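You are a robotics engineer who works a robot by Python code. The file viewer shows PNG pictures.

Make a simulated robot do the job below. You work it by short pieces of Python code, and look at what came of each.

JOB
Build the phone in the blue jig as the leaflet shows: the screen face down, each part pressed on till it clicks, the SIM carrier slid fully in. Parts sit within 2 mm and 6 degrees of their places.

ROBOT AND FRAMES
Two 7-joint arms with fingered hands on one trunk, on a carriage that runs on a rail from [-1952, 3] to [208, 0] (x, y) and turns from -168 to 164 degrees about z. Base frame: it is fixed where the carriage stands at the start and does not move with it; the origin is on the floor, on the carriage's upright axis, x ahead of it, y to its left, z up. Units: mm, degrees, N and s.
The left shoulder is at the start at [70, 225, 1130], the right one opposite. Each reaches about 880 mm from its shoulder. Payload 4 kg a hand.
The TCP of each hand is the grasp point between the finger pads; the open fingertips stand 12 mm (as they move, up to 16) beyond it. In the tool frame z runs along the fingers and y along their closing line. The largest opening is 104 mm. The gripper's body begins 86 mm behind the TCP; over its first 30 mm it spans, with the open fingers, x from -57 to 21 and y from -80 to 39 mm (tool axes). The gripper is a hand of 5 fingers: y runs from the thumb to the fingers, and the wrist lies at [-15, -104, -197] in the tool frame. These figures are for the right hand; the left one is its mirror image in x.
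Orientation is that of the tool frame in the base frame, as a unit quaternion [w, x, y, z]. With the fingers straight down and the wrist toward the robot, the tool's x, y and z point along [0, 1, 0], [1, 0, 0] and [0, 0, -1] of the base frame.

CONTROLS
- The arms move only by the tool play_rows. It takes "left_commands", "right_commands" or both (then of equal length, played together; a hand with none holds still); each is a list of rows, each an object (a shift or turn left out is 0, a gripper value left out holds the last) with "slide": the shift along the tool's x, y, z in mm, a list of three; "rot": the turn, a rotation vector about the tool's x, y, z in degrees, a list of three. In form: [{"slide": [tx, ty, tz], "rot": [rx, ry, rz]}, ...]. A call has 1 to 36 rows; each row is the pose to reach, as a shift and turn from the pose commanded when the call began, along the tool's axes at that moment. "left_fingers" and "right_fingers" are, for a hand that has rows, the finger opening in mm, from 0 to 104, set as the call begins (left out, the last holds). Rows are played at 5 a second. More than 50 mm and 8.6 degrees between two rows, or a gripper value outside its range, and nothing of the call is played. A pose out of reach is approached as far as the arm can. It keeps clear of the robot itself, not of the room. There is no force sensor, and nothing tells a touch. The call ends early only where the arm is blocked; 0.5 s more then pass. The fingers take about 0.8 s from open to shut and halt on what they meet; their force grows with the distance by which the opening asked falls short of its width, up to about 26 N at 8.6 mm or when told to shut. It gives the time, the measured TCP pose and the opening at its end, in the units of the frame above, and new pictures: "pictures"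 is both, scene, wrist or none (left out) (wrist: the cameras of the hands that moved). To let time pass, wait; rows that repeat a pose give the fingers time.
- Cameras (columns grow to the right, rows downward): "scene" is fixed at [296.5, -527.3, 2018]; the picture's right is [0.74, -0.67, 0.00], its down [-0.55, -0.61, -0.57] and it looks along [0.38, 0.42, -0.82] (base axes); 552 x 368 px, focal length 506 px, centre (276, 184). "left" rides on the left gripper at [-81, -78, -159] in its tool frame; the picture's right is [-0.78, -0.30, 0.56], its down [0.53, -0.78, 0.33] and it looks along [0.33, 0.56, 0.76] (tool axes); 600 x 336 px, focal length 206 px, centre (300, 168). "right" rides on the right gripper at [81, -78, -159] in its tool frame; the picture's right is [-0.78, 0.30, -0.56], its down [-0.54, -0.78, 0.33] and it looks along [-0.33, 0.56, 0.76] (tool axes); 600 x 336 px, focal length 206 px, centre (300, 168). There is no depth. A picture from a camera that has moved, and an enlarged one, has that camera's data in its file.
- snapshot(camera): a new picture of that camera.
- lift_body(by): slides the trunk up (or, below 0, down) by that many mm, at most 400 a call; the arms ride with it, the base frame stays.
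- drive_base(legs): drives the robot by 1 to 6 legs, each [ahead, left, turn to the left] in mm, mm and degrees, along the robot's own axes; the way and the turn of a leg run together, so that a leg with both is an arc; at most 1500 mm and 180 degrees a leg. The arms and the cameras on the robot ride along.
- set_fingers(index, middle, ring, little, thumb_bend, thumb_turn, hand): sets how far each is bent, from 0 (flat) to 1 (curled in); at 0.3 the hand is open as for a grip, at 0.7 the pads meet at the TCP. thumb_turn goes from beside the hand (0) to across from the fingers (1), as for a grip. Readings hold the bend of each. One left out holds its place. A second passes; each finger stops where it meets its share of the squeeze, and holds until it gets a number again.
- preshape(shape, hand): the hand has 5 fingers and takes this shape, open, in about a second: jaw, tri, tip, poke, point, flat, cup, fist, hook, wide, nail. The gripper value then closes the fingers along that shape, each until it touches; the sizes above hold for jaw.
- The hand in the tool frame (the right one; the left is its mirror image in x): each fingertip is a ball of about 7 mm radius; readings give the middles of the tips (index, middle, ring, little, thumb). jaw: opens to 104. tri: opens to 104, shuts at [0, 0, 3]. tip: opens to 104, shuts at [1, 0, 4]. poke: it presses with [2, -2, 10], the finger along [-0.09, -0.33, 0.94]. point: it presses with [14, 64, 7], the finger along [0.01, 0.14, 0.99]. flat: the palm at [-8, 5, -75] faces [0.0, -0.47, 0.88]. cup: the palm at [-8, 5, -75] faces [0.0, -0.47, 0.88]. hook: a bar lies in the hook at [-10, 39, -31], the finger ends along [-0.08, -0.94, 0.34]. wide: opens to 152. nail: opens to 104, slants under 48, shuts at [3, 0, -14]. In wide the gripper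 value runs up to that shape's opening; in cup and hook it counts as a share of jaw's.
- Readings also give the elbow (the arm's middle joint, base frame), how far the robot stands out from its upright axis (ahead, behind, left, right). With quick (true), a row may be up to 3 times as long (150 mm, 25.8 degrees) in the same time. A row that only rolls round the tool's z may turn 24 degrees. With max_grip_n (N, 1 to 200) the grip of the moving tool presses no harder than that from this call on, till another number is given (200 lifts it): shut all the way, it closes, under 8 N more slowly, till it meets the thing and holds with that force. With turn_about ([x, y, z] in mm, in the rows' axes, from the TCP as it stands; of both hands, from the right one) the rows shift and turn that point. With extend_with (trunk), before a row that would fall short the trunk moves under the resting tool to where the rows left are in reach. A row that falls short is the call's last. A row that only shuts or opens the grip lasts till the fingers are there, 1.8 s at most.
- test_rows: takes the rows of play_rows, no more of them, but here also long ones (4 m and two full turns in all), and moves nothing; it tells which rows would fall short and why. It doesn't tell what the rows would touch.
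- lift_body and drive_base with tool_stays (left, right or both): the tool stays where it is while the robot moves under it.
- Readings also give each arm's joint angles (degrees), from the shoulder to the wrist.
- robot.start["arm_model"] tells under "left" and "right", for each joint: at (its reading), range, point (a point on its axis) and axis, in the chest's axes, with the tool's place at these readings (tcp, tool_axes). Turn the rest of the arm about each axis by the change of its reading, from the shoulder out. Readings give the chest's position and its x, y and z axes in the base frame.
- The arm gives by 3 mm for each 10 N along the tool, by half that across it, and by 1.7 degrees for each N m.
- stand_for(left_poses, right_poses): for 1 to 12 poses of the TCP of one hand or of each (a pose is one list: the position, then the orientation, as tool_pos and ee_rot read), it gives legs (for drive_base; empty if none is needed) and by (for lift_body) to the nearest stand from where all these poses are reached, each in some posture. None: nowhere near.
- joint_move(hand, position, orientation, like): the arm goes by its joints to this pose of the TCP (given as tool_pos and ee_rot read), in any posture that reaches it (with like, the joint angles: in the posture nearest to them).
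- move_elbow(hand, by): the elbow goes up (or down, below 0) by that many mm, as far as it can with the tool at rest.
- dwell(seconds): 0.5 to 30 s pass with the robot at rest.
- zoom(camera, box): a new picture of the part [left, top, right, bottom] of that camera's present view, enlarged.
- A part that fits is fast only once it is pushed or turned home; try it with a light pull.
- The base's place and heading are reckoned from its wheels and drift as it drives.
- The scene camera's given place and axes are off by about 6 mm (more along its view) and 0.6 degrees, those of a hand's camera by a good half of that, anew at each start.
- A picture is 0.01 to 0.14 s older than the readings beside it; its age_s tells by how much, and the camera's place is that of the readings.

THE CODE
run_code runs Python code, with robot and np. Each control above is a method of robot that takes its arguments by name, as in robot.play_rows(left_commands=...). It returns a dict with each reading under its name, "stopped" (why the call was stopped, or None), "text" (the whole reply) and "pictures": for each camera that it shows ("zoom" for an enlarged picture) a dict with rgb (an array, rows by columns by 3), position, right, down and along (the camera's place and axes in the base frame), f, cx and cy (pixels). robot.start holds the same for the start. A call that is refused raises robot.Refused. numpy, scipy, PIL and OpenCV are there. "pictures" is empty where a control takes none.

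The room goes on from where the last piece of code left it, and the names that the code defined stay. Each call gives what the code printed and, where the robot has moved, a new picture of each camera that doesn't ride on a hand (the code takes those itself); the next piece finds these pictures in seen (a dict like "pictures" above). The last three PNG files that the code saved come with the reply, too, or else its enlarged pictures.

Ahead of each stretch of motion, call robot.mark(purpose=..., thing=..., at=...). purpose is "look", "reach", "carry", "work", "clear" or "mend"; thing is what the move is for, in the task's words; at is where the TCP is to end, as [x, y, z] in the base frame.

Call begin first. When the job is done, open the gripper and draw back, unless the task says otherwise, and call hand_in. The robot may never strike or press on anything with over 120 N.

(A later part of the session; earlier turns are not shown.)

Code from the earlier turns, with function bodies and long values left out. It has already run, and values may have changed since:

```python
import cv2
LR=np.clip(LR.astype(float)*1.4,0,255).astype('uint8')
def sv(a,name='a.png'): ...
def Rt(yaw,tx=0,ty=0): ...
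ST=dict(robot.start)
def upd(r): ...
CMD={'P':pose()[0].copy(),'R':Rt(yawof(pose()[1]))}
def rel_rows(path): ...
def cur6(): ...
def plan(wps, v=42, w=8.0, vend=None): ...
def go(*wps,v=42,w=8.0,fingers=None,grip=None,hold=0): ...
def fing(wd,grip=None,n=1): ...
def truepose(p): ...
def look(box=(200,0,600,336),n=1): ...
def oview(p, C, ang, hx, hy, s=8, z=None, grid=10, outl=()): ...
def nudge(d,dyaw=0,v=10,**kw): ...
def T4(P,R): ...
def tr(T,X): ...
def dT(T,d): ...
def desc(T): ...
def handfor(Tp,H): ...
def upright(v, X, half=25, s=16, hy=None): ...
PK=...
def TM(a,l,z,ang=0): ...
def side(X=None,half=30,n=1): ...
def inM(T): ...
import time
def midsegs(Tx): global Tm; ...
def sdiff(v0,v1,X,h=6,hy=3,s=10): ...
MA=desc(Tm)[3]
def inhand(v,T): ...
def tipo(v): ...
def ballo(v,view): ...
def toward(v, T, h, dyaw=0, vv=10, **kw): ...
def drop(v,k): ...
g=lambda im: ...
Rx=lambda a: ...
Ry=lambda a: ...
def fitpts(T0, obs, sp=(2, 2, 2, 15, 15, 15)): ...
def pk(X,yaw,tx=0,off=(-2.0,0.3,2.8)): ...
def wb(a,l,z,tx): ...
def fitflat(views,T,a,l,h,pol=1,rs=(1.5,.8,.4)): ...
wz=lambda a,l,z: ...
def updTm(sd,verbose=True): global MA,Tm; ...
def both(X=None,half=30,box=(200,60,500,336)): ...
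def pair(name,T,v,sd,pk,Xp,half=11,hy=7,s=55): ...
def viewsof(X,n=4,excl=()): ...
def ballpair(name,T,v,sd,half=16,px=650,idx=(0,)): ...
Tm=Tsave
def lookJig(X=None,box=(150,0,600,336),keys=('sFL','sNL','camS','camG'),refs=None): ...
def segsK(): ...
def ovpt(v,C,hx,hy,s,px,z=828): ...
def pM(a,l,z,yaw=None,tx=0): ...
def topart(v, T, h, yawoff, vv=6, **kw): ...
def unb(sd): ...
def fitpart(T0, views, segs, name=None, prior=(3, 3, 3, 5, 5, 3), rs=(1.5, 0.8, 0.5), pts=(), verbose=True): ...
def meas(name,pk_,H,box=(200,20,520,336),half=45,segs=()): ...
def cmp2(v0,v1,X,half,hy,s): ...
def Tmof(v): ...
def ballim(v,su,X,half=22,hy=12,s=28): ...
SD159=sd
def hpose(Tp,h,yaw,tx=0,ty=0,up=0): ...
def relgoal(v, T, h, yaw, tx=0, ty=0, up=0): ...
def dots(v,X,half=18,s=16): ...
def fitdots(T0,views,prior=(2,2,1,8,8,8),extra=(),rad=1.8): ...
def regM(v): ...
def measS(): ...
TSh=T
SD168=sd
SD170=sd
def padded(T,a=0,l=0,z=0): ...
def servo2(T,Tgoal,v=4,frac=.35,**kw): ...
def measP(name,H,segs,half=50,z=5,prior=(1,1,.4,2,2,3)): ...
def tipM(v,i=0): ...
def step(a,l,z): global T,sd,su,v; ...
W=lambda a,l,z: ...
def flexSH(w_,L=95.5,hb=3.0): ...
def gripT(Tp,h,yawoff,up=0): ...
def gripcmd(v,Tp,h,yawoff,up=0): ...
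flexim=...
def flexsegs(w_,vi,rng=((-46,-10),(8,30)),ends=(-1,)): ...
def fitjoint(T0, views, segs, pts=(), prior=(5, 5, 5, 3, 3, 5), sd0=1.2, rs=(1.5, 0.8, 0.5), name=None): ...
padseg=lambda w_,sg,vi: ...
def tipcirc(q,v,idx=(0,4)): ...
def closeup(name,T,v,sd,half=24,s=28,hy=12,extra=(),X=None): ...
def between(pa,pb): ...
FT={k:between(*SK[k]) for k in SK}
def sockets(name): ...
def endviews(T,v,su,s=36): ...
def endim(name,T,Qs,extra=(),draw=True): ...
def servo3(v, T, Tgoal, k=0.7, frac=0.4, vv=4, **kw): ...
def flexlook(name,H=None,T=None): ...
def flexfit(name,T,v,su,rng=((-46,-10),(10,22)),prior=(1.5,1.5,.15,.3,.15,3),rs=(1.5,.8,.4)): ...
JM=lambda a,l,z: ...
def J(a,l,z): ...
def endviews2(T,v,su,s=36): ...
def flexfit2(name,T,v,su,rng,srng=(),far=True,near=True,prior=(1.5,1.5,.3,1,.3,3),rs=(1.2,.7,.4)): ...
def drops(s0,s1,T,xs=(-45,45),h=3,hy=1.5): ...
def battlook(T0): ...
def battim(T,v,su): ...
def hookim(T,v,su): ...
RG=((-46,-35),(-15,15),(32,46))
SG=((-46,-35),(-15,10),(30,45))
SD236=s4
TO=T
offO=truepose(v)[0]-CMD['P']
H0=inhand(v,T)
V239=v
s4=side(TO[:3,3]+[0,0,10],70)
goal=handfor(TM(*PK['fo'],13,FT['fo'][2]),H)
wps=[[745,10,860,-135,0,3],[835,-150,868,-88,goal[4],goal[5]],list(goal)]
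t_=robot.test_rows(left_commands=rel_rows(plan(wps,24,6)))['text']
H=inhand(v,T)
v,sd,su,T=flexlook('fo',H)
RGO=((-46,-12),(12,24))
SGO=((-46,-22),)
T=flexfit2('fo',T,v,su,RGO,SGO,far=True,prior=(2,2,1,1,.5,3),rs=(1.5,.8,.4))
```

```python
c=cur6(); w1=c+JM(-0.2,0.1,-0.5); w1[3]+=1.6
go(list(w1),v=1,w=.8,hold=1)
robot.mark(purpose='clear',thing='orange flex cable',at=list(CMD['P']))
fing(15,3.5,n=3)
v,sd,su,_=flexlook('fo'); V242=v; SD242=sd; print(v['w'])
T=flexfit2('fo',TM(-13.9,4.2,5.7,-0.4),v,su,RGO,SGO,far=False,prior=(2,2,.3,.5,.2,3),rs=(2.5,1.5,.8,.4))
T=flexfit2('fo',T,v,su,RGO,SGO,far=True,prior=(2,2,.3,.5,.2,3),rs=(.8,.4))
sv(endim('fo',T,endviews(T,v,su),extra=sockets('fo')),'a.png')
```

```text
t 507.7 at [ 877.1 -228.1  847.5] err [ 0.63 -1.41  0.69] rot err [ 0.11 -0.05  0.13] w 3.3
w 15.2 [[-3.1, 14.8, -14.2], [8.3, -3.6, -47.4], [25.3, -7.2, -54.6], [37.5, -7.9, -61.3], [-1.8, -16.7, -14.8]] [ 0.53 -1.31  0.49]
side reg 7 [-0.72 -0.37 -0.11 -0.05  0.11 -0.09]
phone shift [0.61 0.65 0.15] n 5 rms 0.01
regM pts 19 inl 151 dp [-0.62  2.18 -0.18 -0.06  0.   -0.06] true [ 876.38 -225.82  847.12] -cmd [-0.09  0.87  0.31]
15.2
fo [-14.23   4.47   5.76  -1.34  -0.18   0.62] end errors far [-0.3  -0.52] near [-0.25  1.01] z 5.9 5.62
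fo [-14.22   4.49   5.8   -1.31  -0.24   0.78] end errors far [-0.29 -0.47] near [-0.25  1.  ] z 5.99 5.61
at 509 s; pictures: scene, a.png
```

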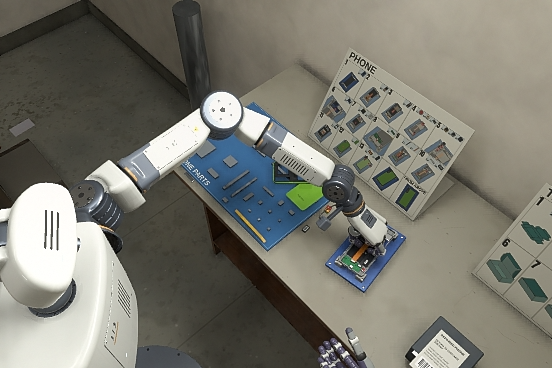

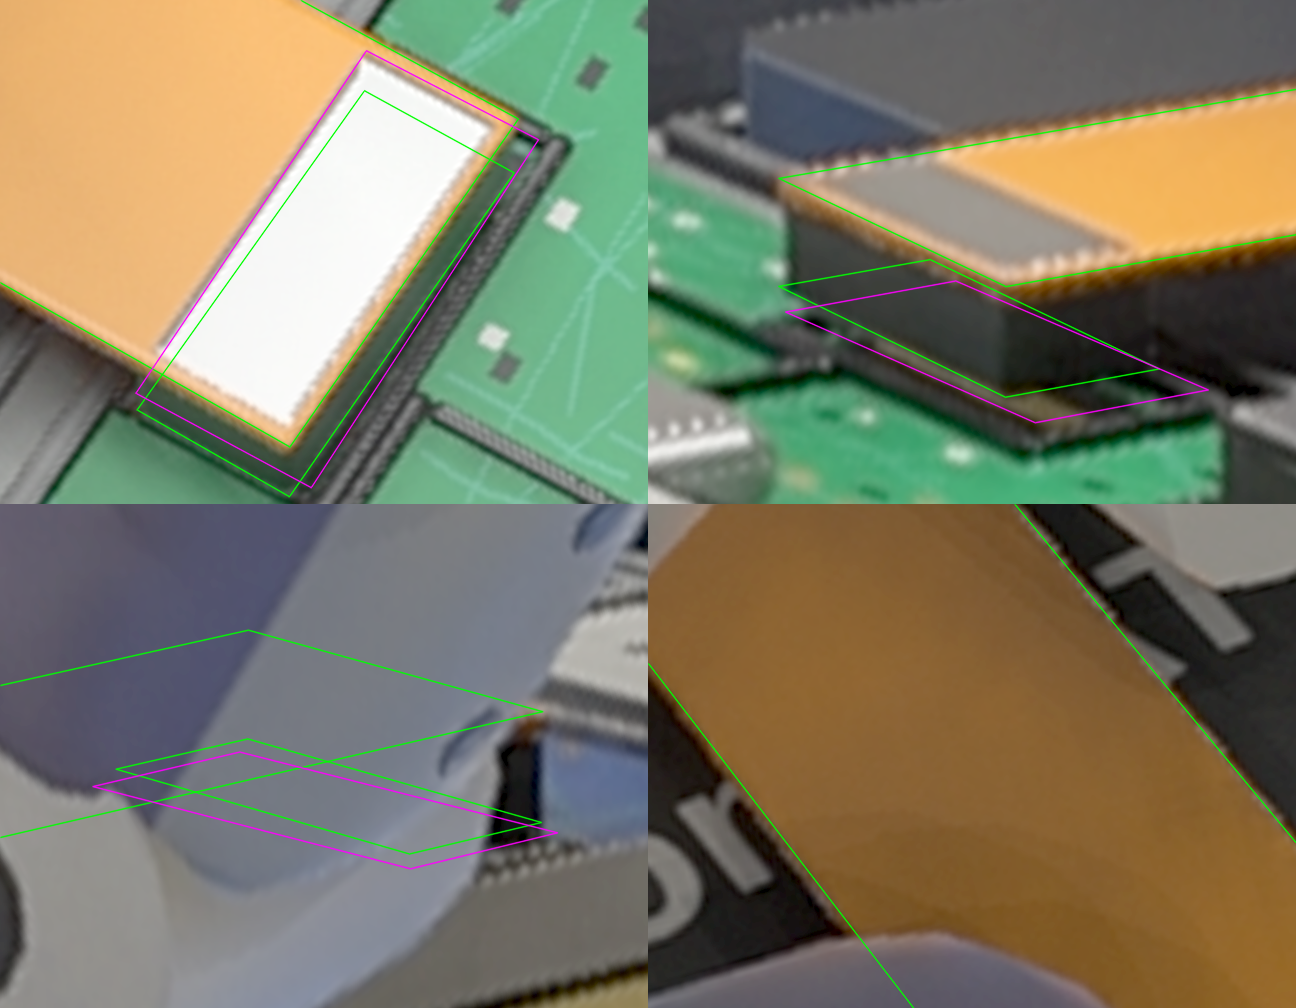

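```python
T242=T
c=cur6(); w0=c+JM(0,0,6); w0[4:]=0
g_=np.r_[TM(-14,4.2,17.3)[:3,3]-Rt(7.5)@np.array([-0.5,-0.8,3.5])-np.array([-0.3,0.8,0.0]),7.5,0,0]
w1=g_.copy(); w1[2]=879; w1[3]=-12; wm=(c+w1)/2; wm[2]=866; wm[3]=-58
robot.mark(purpose='work',thing='orange flex cable',at=list(g_[:3]))
go(list(w0),list(wm),list(w1),v=8,w=8)
upd(robot.preshape(shape='tip',hand='left'))
go(list(g_),v=2.5,w=5,fingers=28,grip=26,hold=1)
v,sd,su,_=flexlook('fo'); V243=v; SD243=sd
print([tipM(v,i) for i in (0,4)])
T=flexfit2('fo',T242,v,su,RG,SG)
sv(endim('fo',T,endviews2(T,v,su),extra=sockets('fo')),'a.png')
```

```text
t 511.4 at [ 872.7 -223.7  879.3] err [-0.53  0.7   0.3 ] rot err [-0.09 -0.07  0.14] w 15.2
t 514.0 at [ 873.2 -225.1  869.2] err [-0.03 -0.7  -1.  ] rot err [-0.16 -0.01  0.04] w 26.6
side reg 7 [-0.89 -0.29  0.08 -0.09  0.09 -0.13]
phone shift [0.6  0.73 0.02] n 8 rms 0.05
regM pts 25 inl 193 dp [ 0.06  1.31 -0.36 -0.02  0.07 -0.01] true [ 873.26 -223.79  868.84] -cmd [ 0.03  0.61 -1.36]
[array([ 7.  ,  3.51, 16.06]), array([-34.78,   4.98,  16.23])]
fo [-14.     4.48   5.71  -1.22  -0.14   1.18] end errors far [-0.07 -0.42] near [-0.03  0.93] z 5.82 5.6
at 514 s; pictures: scene, a.png
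```

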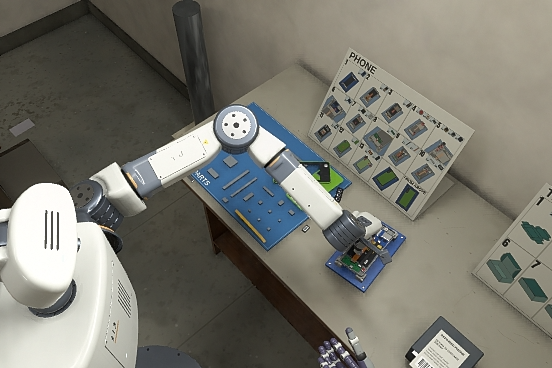

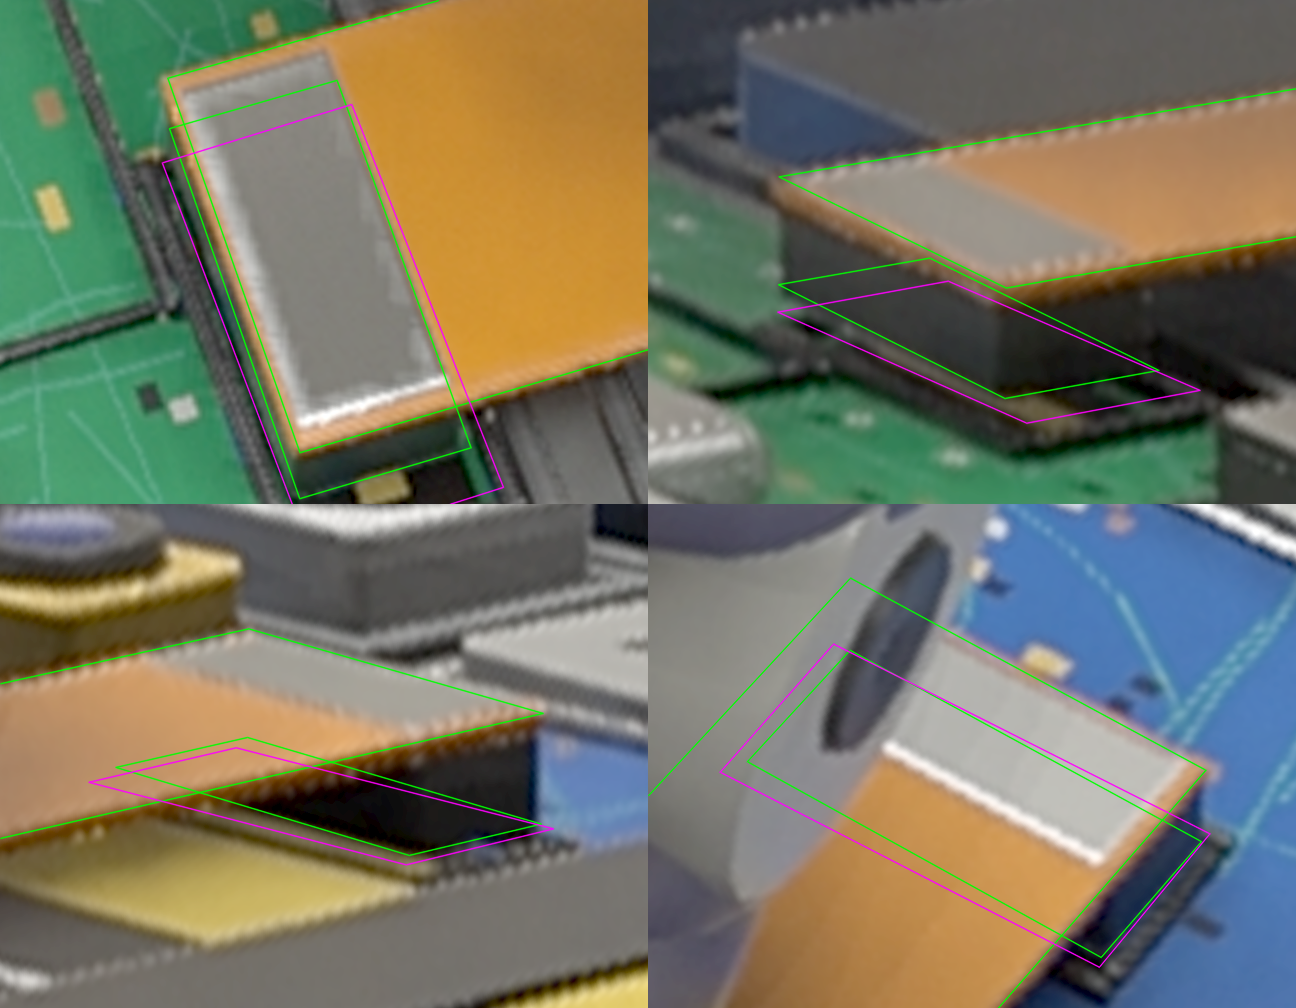

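```python
T243=T
c=cur6(); w1=c+JM(0,0,-3.1); w2=c+JM(0,-0.3,-3.3); w2[3]+=1.1
go(list(w1),v=1.0,hold=1); go(list(w2),v=.5,w=.55,hold=1)
v,sd,su,_=flexlook('fo'); V244=v; SD244=sd
print([tipM(v,i) for i in (0,4)])
print(drops(SD243,sd,T243))
T=flexfit2('fo',TM(-14,4.3,5.2,-0.7),v,su,RG,SG,prior=(1.5,1.5,.6,1.5,.4,3))
sv(endim('fo',T,endviews2(T,v,su),extra=sockets('fo')),'a.png')
```

```text
t 515.3 at [ 873.  -223.1  867.8] err [-0.22  1.3   0.7 ] rot err [-0.16 -0.01  0.04] w 26.9
t 516.8 at [ 874.2 -223.5  866. ] err [ 0.93  1.2  -0.9 ] rot err [-0.25  0.06  0.16] w 23.7
side reg 7 [-0.88 -0.26 -0.08 -0.07  0.1  -0.12]
phone shift [0.61 0.73 0.03] n 8 rms 0.05
regM pts 23 inl 182 dp [-0.59 -0.24  0.24  0.05 -0.02 -0.11] true [ 873.61 -223.74  866.24] -cmd [ 0.34  0.96 -0.66]
[array([-0.84,  4.07, 14.35]), array([-25.84,   4.49,  15.73])]
[array([0.04, 0.17, 0.99]), array([ 0.21, -0.25,  0.92])]
fo [-13.92   4.63   5.73  -1.18  -0.44   1.48] end errors far [ 0.01 -0.23] near [0.05 1.04] z 6.08 5.38
at 517 s; pictures: scene, a.png
```

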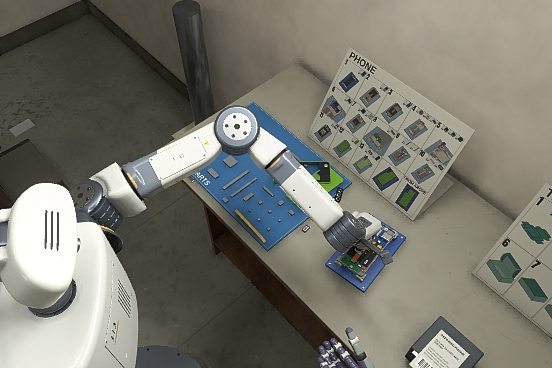

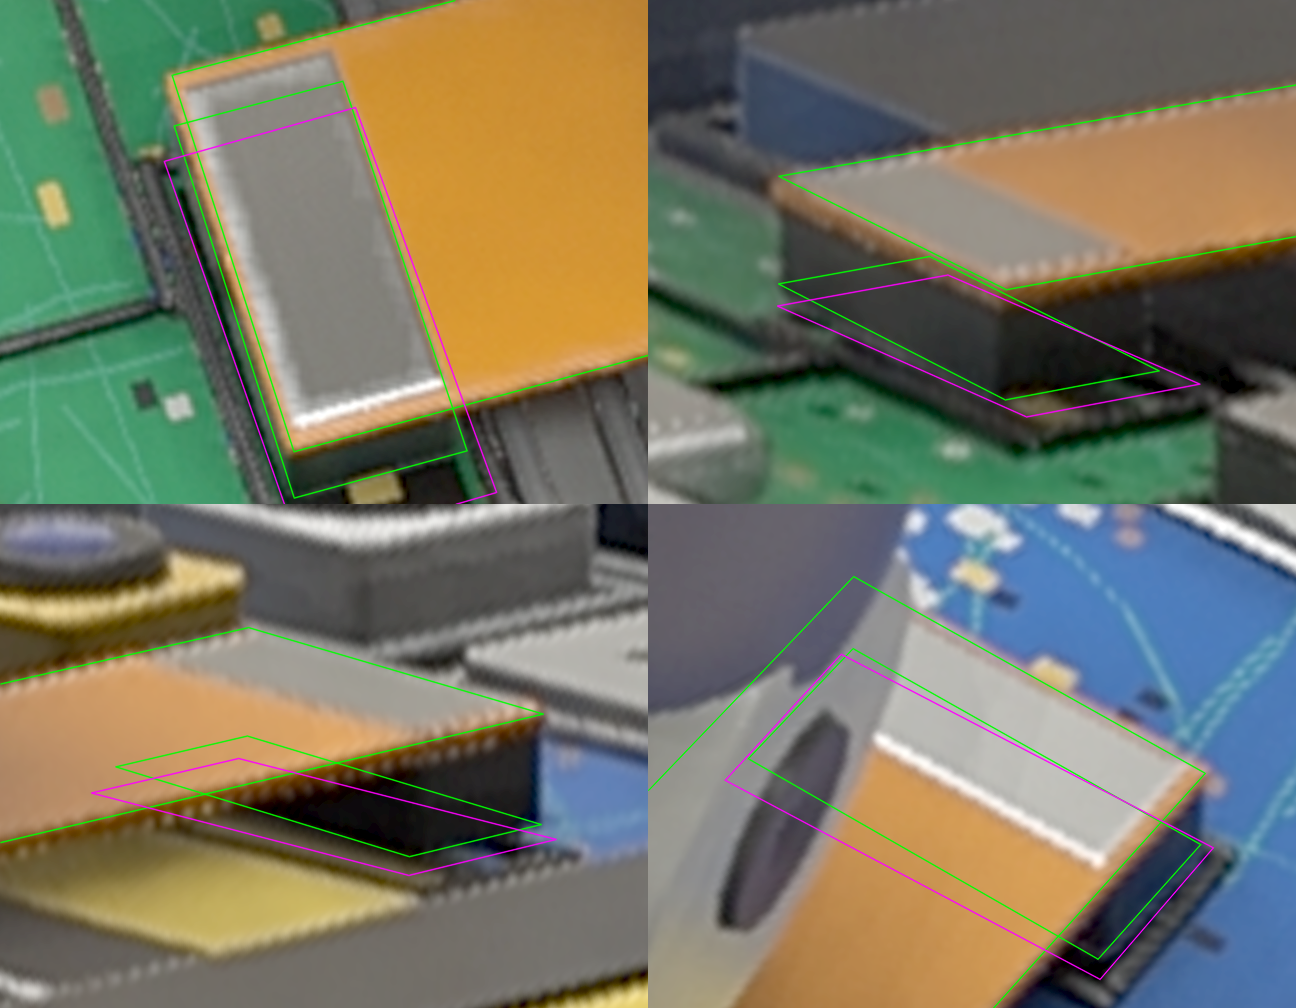

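```python
T244=T
print(v['tips'],v['w'],ST['left_fingertips'],ST['left_grip_width'])
sv(closeup('fo',T,v,su,half=36,s=19,hy=16),'b.png')
```

```text
[[ -0.3  11.7   2.5]
 [  9.7  -3.7 -50.3]
 [ 25.1  -7.1 -57.7]
 [ 35.9  -8.2 -63.8]
 [  0.2 -13.3   1.1]] 23.7 [[-0.3, 11.7, 2.5], [9.7, -3.7, -50.3], [25.1, -7.1, -57.7], [35.9, -8.2, -63.8], [0.2, -13.3, 1.1]] 23.7
at 517 s; pictures: b.png
```

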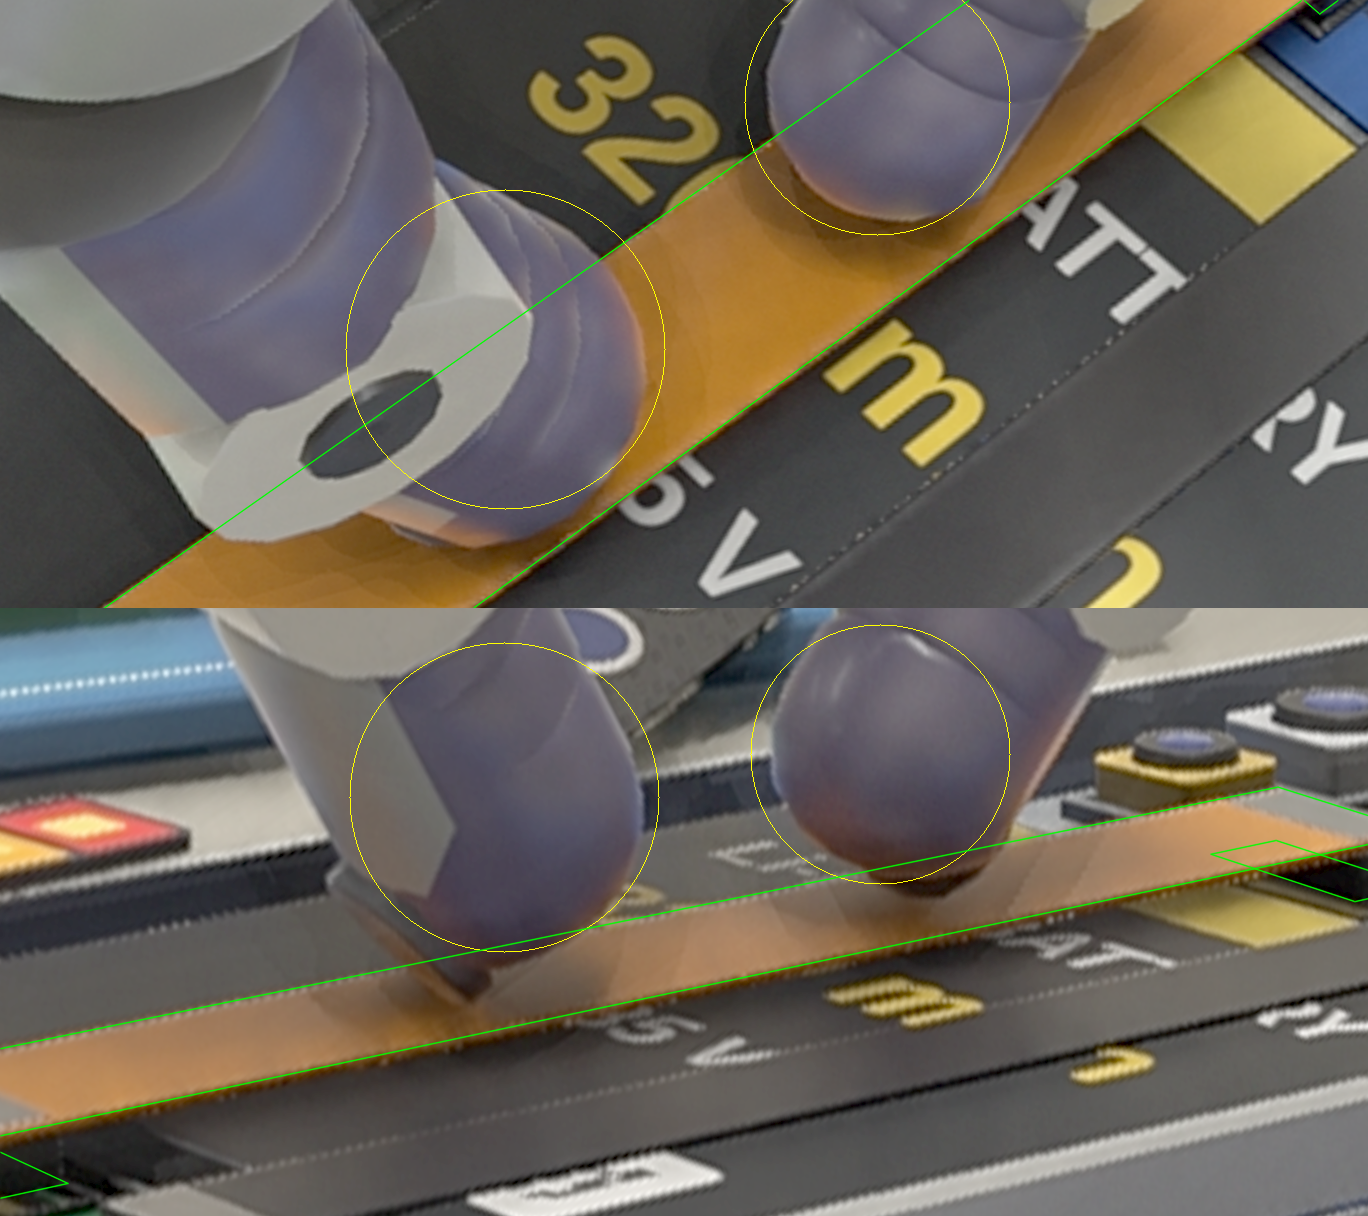

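```python
c=cur6(); w1=c+JM(0,0,-0.9); w2=c+JM(0,-0.35,-1.0); w2[3]+=1.0
go(list(w1),v=.5,hold=1); go(list(w2),v=.5,w=.5,hold=1)
v,sd,su,_=flexlook('fo'); V245=v; SD245=sd
print([tipM(v,i) for i in (0,4)])
print(drops(SD243,sd,T243))
T=flexfit2('fo',TM(-14,4.3,5.2,-0.7),v,su,RG,SG,prior=(1.5,1.5,.6,1.5,.4,3))
sv(endim('fo',T,endviews2(T,v,su),extra=sockets('fo')),'a.png')
```

```text
t 518.2 at [ 872.7 -226.3  866.3] err [-0.57 -1.6   0.3 ] rot err [-0.32 -0.02  0.16] w 29.8
t 519.8 at [ 872.2 -224.5  866.5] err [-1.12  0.54  0.6 ] rot err [-0.24 -0.1   0.22] w 28.6
side reg 7 [-1.1  -0.12  0.09 -0.08  0.09 -0.13]
phone shift [0.05 0.74 0.02] n 8 rms 0.04
regM pts 25 inl 193 dp [ 0.47 -0.09 -0.3   0.17  0.11 -0.16] true [ 872.67 -224.59  866.2 ] -cmd [-0.65  0.46  0.3 ]
[array([ 7.77,  3.96, 12.54]), array([-34.72,   2.87,  14.06])]
[array([-0.02,  1.33,  0.99]), array([-0.3 ,  1.24,  0.85])]
fo [-13.96   4.28   4.48  -0.42   0.     1.03] end errors far [-0.02  0.02] near [0.   0.09] z 4.48 4.49
at 520 s; pictures: scene, a.png
```

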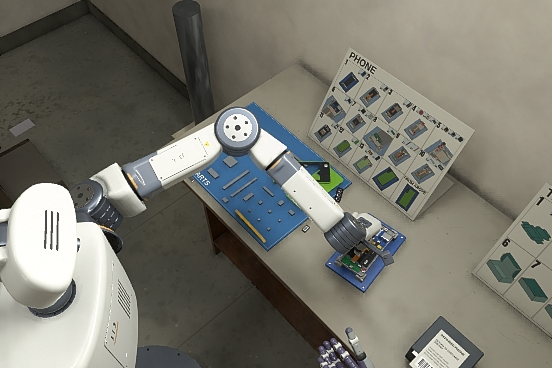

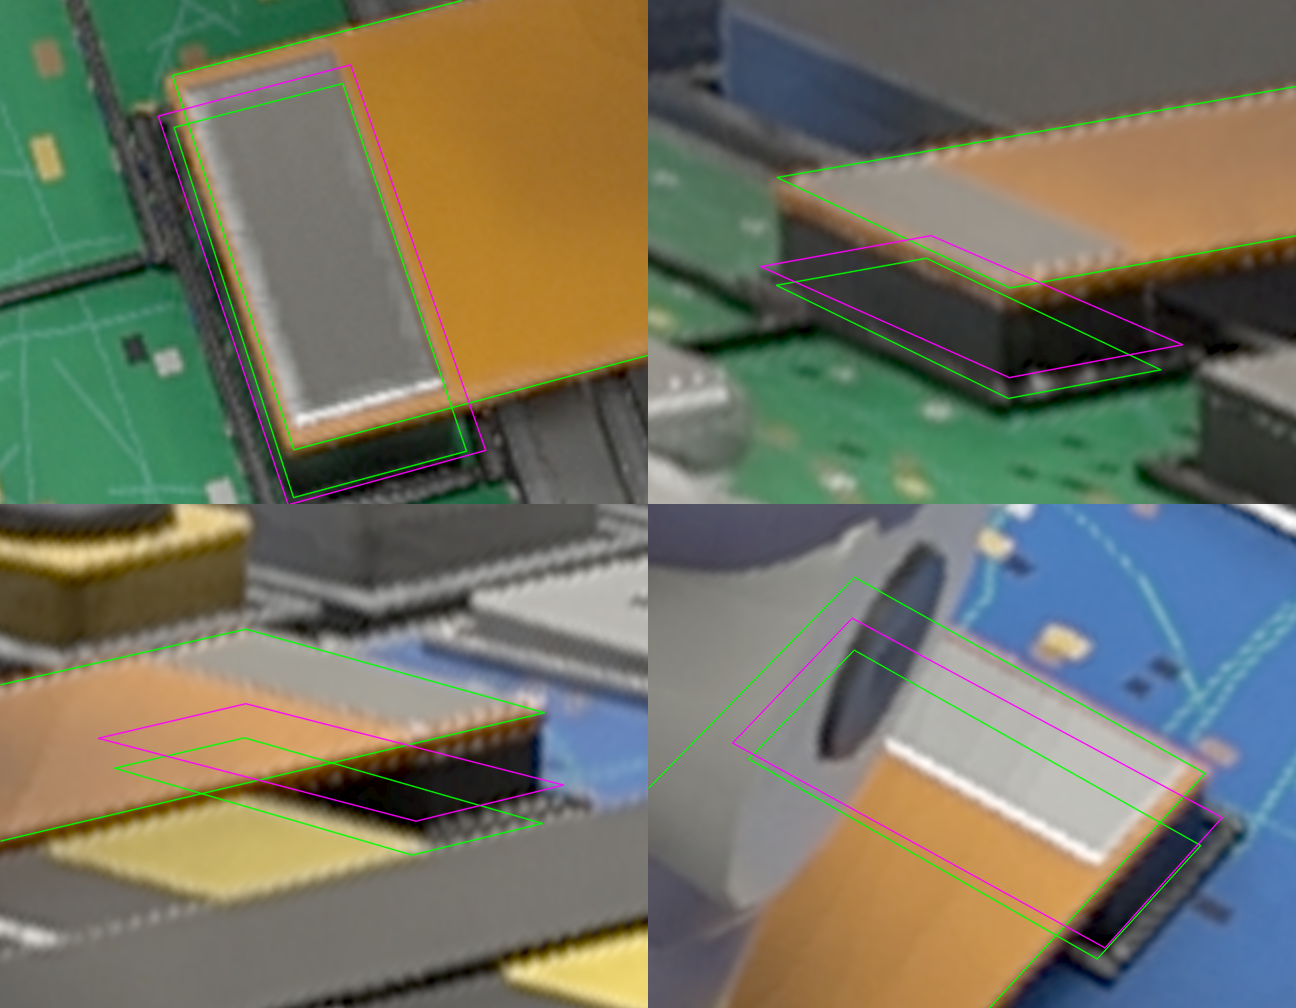

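```python
T245=T
c=cur6(); w2=c+JM(0,0.2,-6)
go(list(w2),v=2,hold=1)
w0=w2+JM(0,0,7); w1=w2+JM(0,3,28)
robot.mark(purpose='clear',thing='orange flex cable',at=list(w1[:3]))
go(list(w0),list(w1),v=8)
v,sd,su,_=flexlook('fo'); V246=v; SD246=sd
print(drops(SD245,sd,T245))
T=flexfit2('fo',T245,v,su,RG,SG); FO=np.linalg.inv(Tm)@T
sv(endim('fo',T,endviews2(T,v,su),extra=sockets('fo')),'a.png')
sv(LR[660:1150,1100:2400],'b.png')
sv(np.vstack([g(upright(V239,np.array([682,280,824.]),36,18,20)['rgb']),g(upright(SD236,np.array([682,280,824.]),36,18,10)['rgb'])]),'c.png')
```

```text
t 521.5 at [ 872.  -224.   866.4] err [-1.28  0.85  6.5 ] rot err [-0.22 -0.26  0.22] w 27.1
t 523.0 at [ 873.  -220.7  887. ] err [ 0.11  1.15 -0.9 ] rot err [0.   0.   0.06] w 29.2
side reg 7 [-0.89 -0.18  0.13 -0.09  0.09 -0.13]
phone shift [0.05 0.73 0.01] n 8 rms 0.04
regM pts 27 inl 211 dp [ 0.35 -0.12  1.04  0.01  0.08 -0.01] true [ 873.35 -220.82  888.04] -cmd [0.47 1.04 0.14]
[array([-0.15,  0.01,  0.97]), array([-0.06, -0.04,  0.97])]
fo [-13.97   4.23   4.5   -0.55  -0.13   1.12] end errors far [-0.03 -0.13] near [-0.01  0.15] z 4.6 4.4
at 523 s; pictures: scene, a.png, b.png, c.png
```

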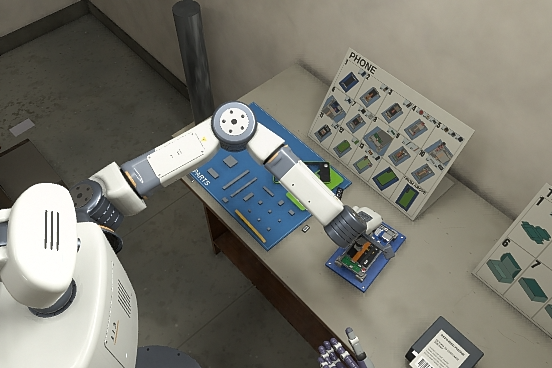

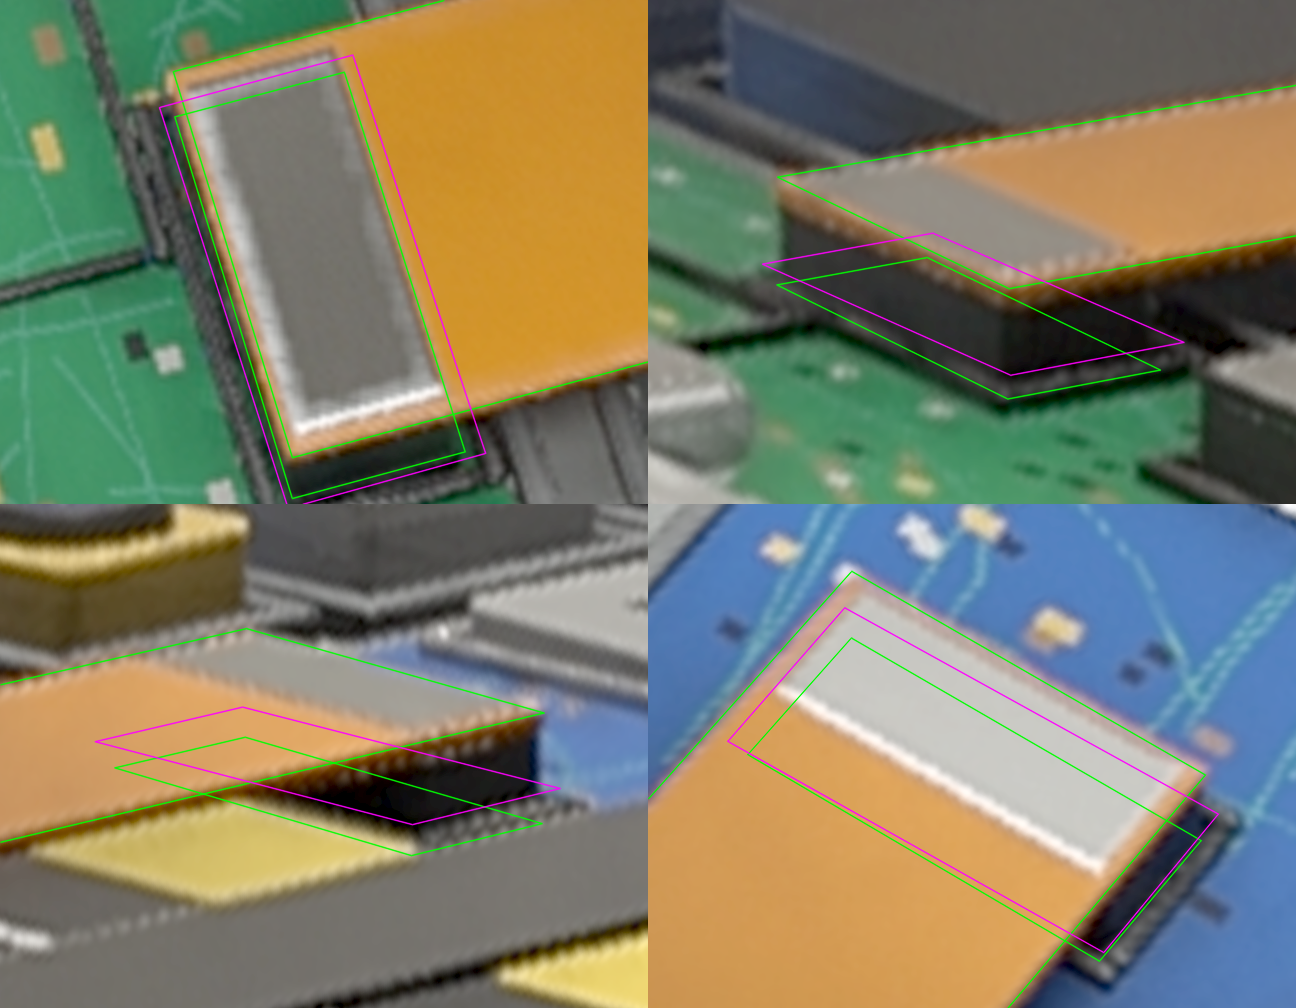

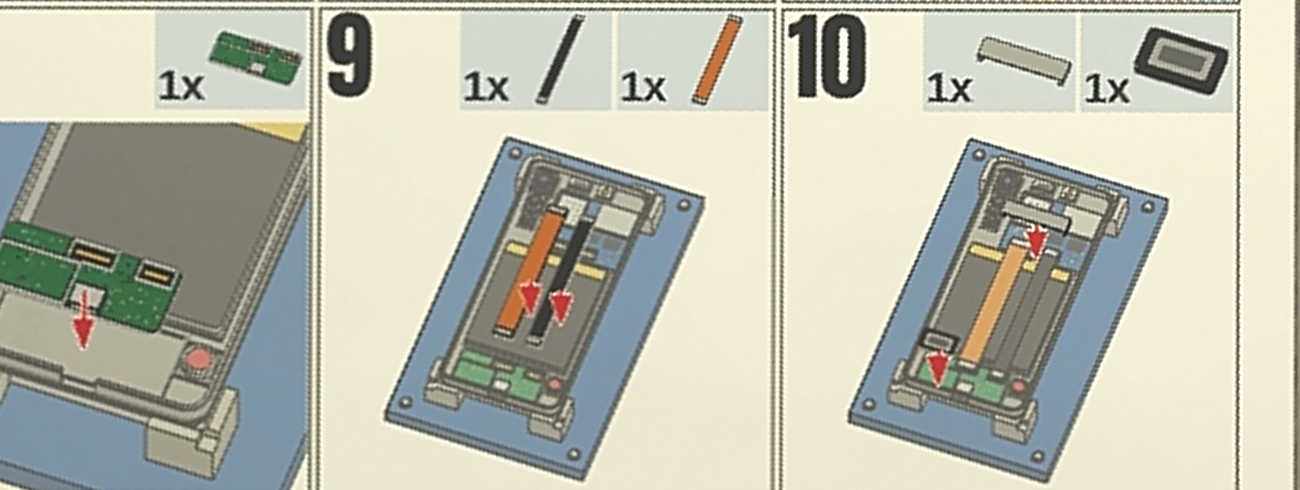

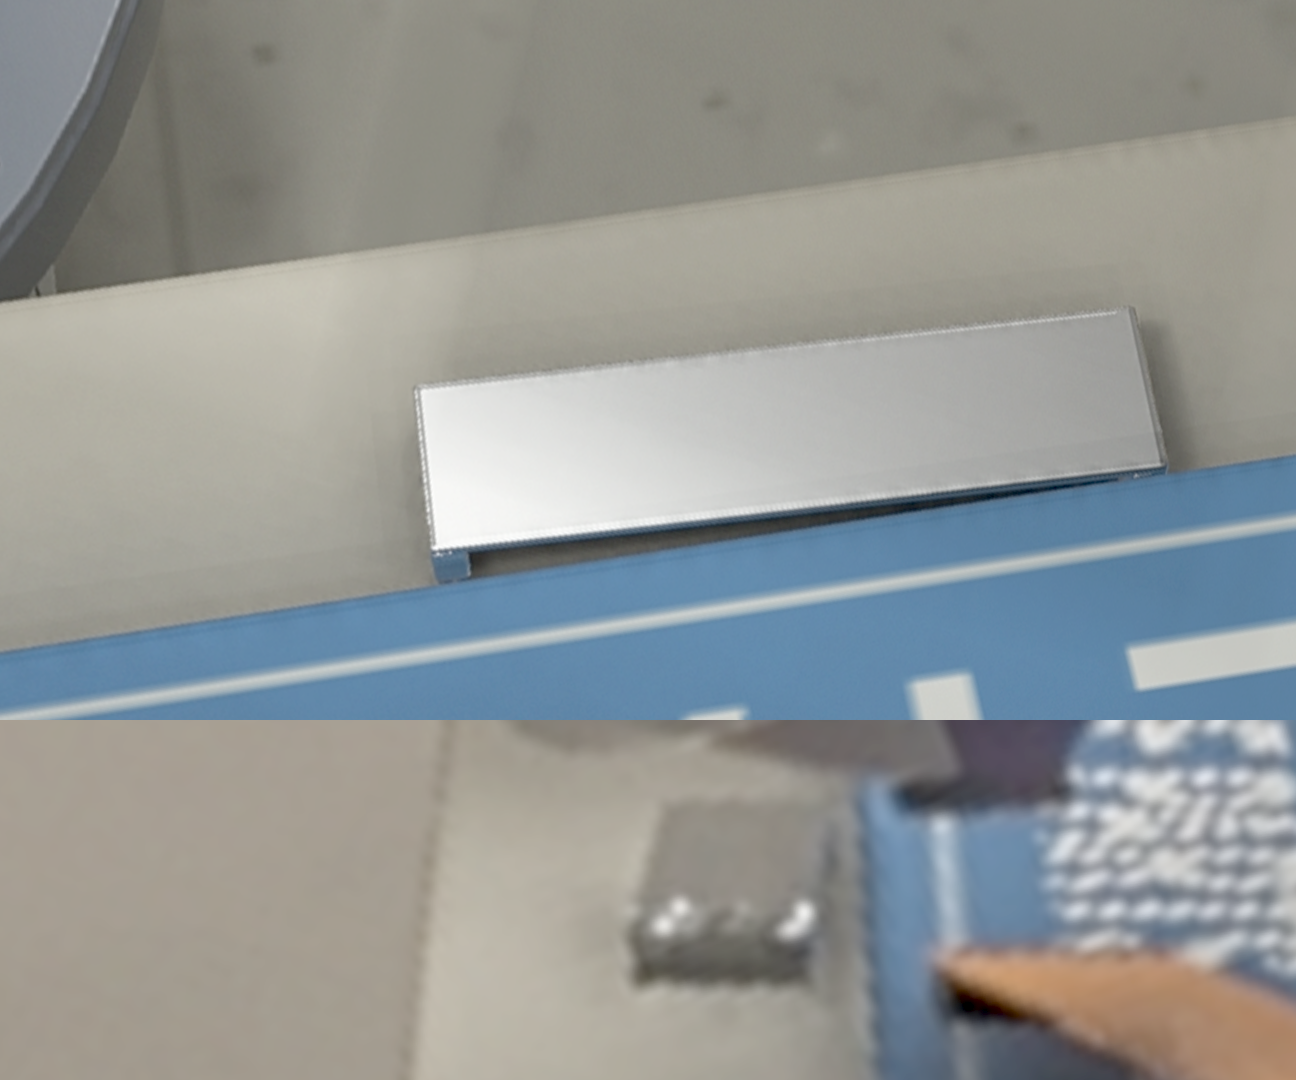

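```python
a=cv2.resize(LR[780:1000,2020:2240],None,fx=3.2,fy=3.2,interpolation=cv2.INTER_CUBIC); b=cv2.resize(LR[1270:1660,60:560],None,fx=1.8,fy=1.8,interpolation=cv2.INTER_CUBIC)
sv(np.hstack([a[:700],b[:700,:796]]),'a.png')
sv(g(oview(V246,TM(36,-4,1.1)[:3,3],MA,18,34,20)),'b.png')
sv(g(upright(SD246,TM(33,-4,2)[:3,3],28,26,12)['rgb']),'c.png')
```

```text
at 523 s; pictures: a.png, b.png, c.png
```

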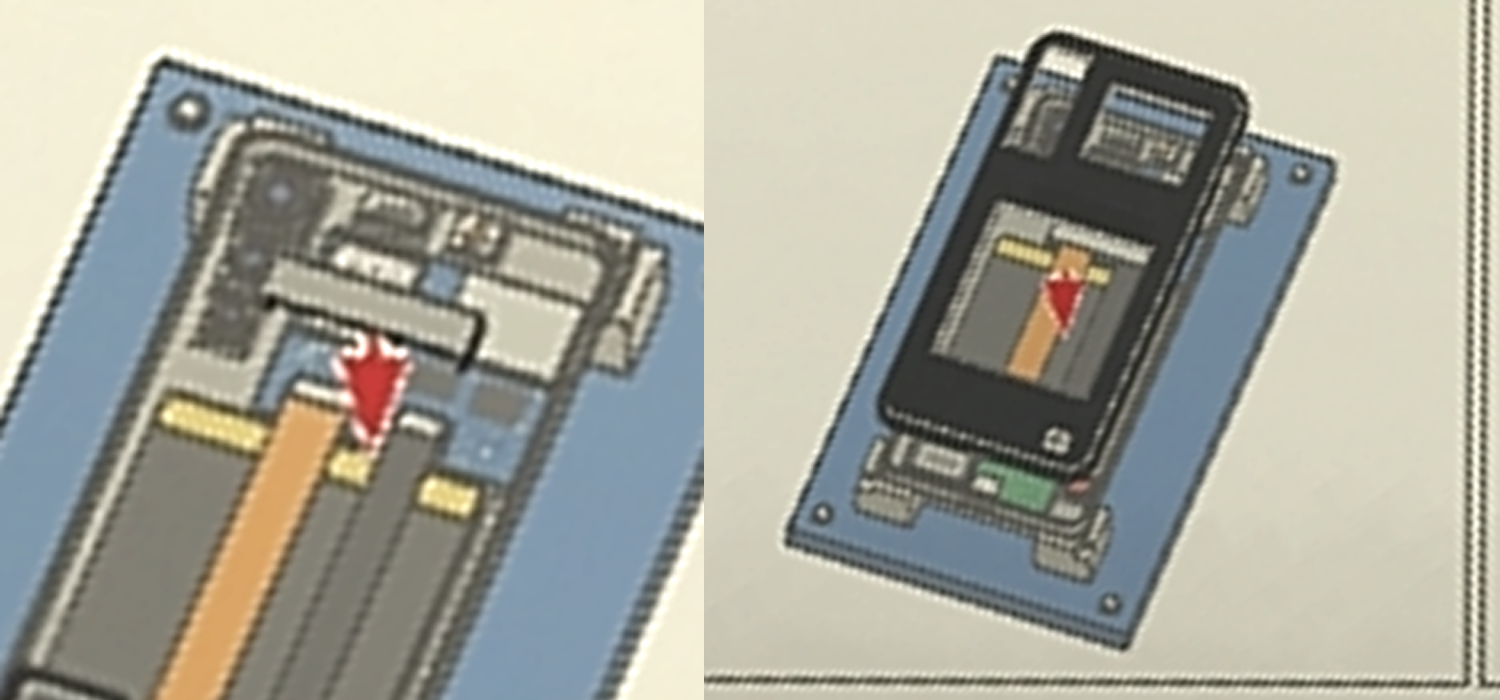

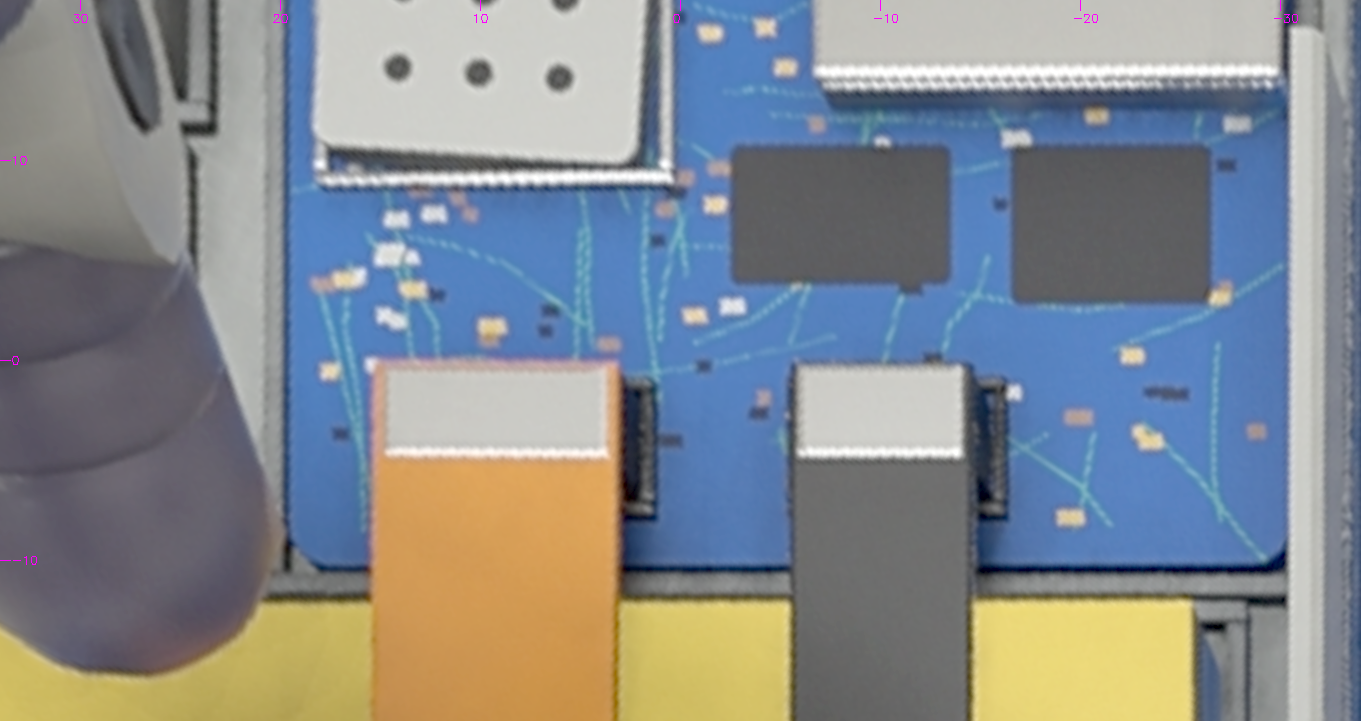

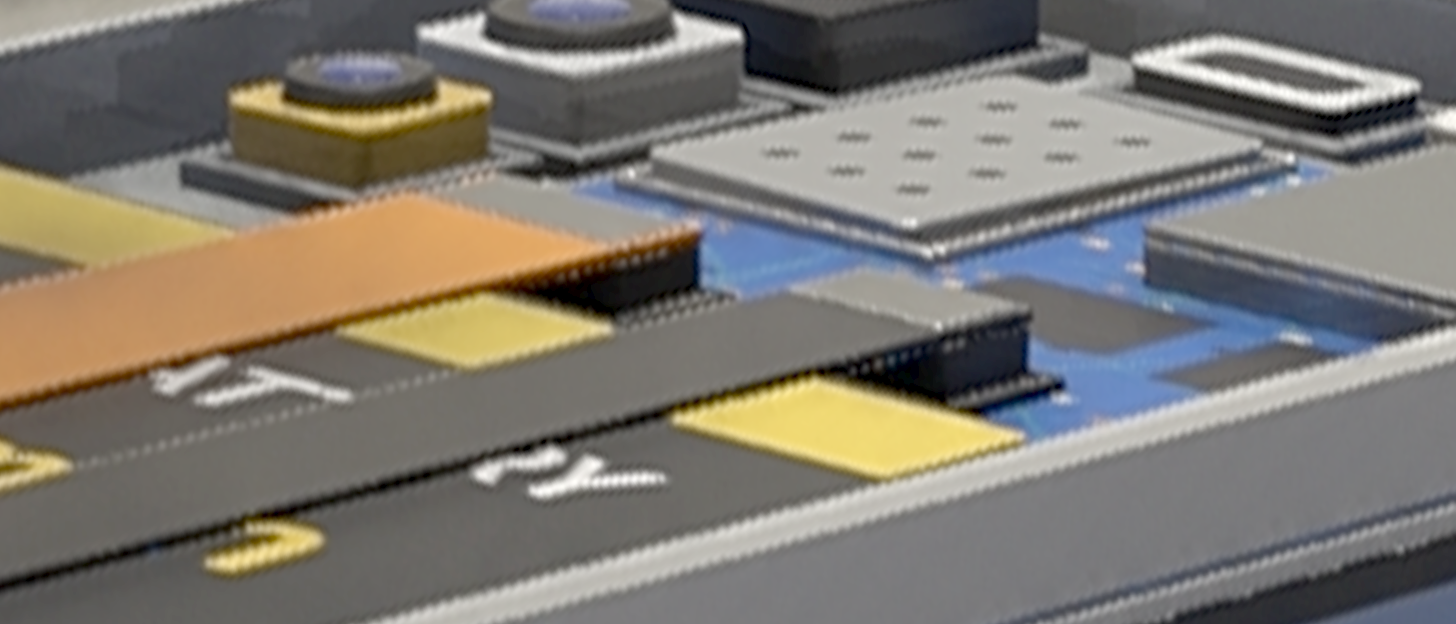

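```python
for s1 in (SD170,SD246):
    print([sdiff(SD168,s1,tr(TSh,np.array(p,float)),2.5,0.8) for p in[(-6,4,0),(-6,-4,0),(6,-4,0),(6,4,0)]], 'ref',[sdiff(SD168,s1,tr(Tm,p),3,1.5) for p in((48.5,-12,3),(49,-37,4),(41,22,3))])
out=[g(upright(s_,TM(53,5,2.5)[:3,3],16,44,5)['rgb']) for s_ in (SD159,SD168,SD246)]
sv(np.vstack(out),'a.png')
T=fitdots(TM(54.9,5.2,2.7,-4),[V246],prior=(2,2,.3,2,2,8)); print(inM(T),inM(TSh))
sv(g(upright(V246,TM(55,5,2.5)[:3,3],18,36,14)['rgb']),'b.png')
```

```text
[array([0.32, 1.1 , 0.81]), array([0.3 , 1.03, 0.81]), array([0.07, 1.08, 0.93]), array([0.04, 1.11, 0.69])] ref [array([ 0.05, -0.05,  0.92]), array([0.01, 0.01, 1.  ]), array([-0.  ,  0.  ,  0.98])]
[array([0.25, 1.1 , 0.72]), array([0.27, 1.06, 0.77]), array([0.04, 1.11, 0.93]), array([-0.01,  1.14,  0.71])] ref [array([-0.05, -0.1 ,  0.85]), array([-0.2 ,  0.03,  0.99]), array([ 0.02, -0.02,  0.91])]
dots 12 rms 0.01 [ 939.99 -213.21  852.02    4.69   -0.06    0.14]
[55.25  5.01  2.75 -3.76 -0.18  0.19] [54.86  4.98  3.9  -3.94  0.22  0.  ]
at 523 s; pictures: a.png, b.png
```

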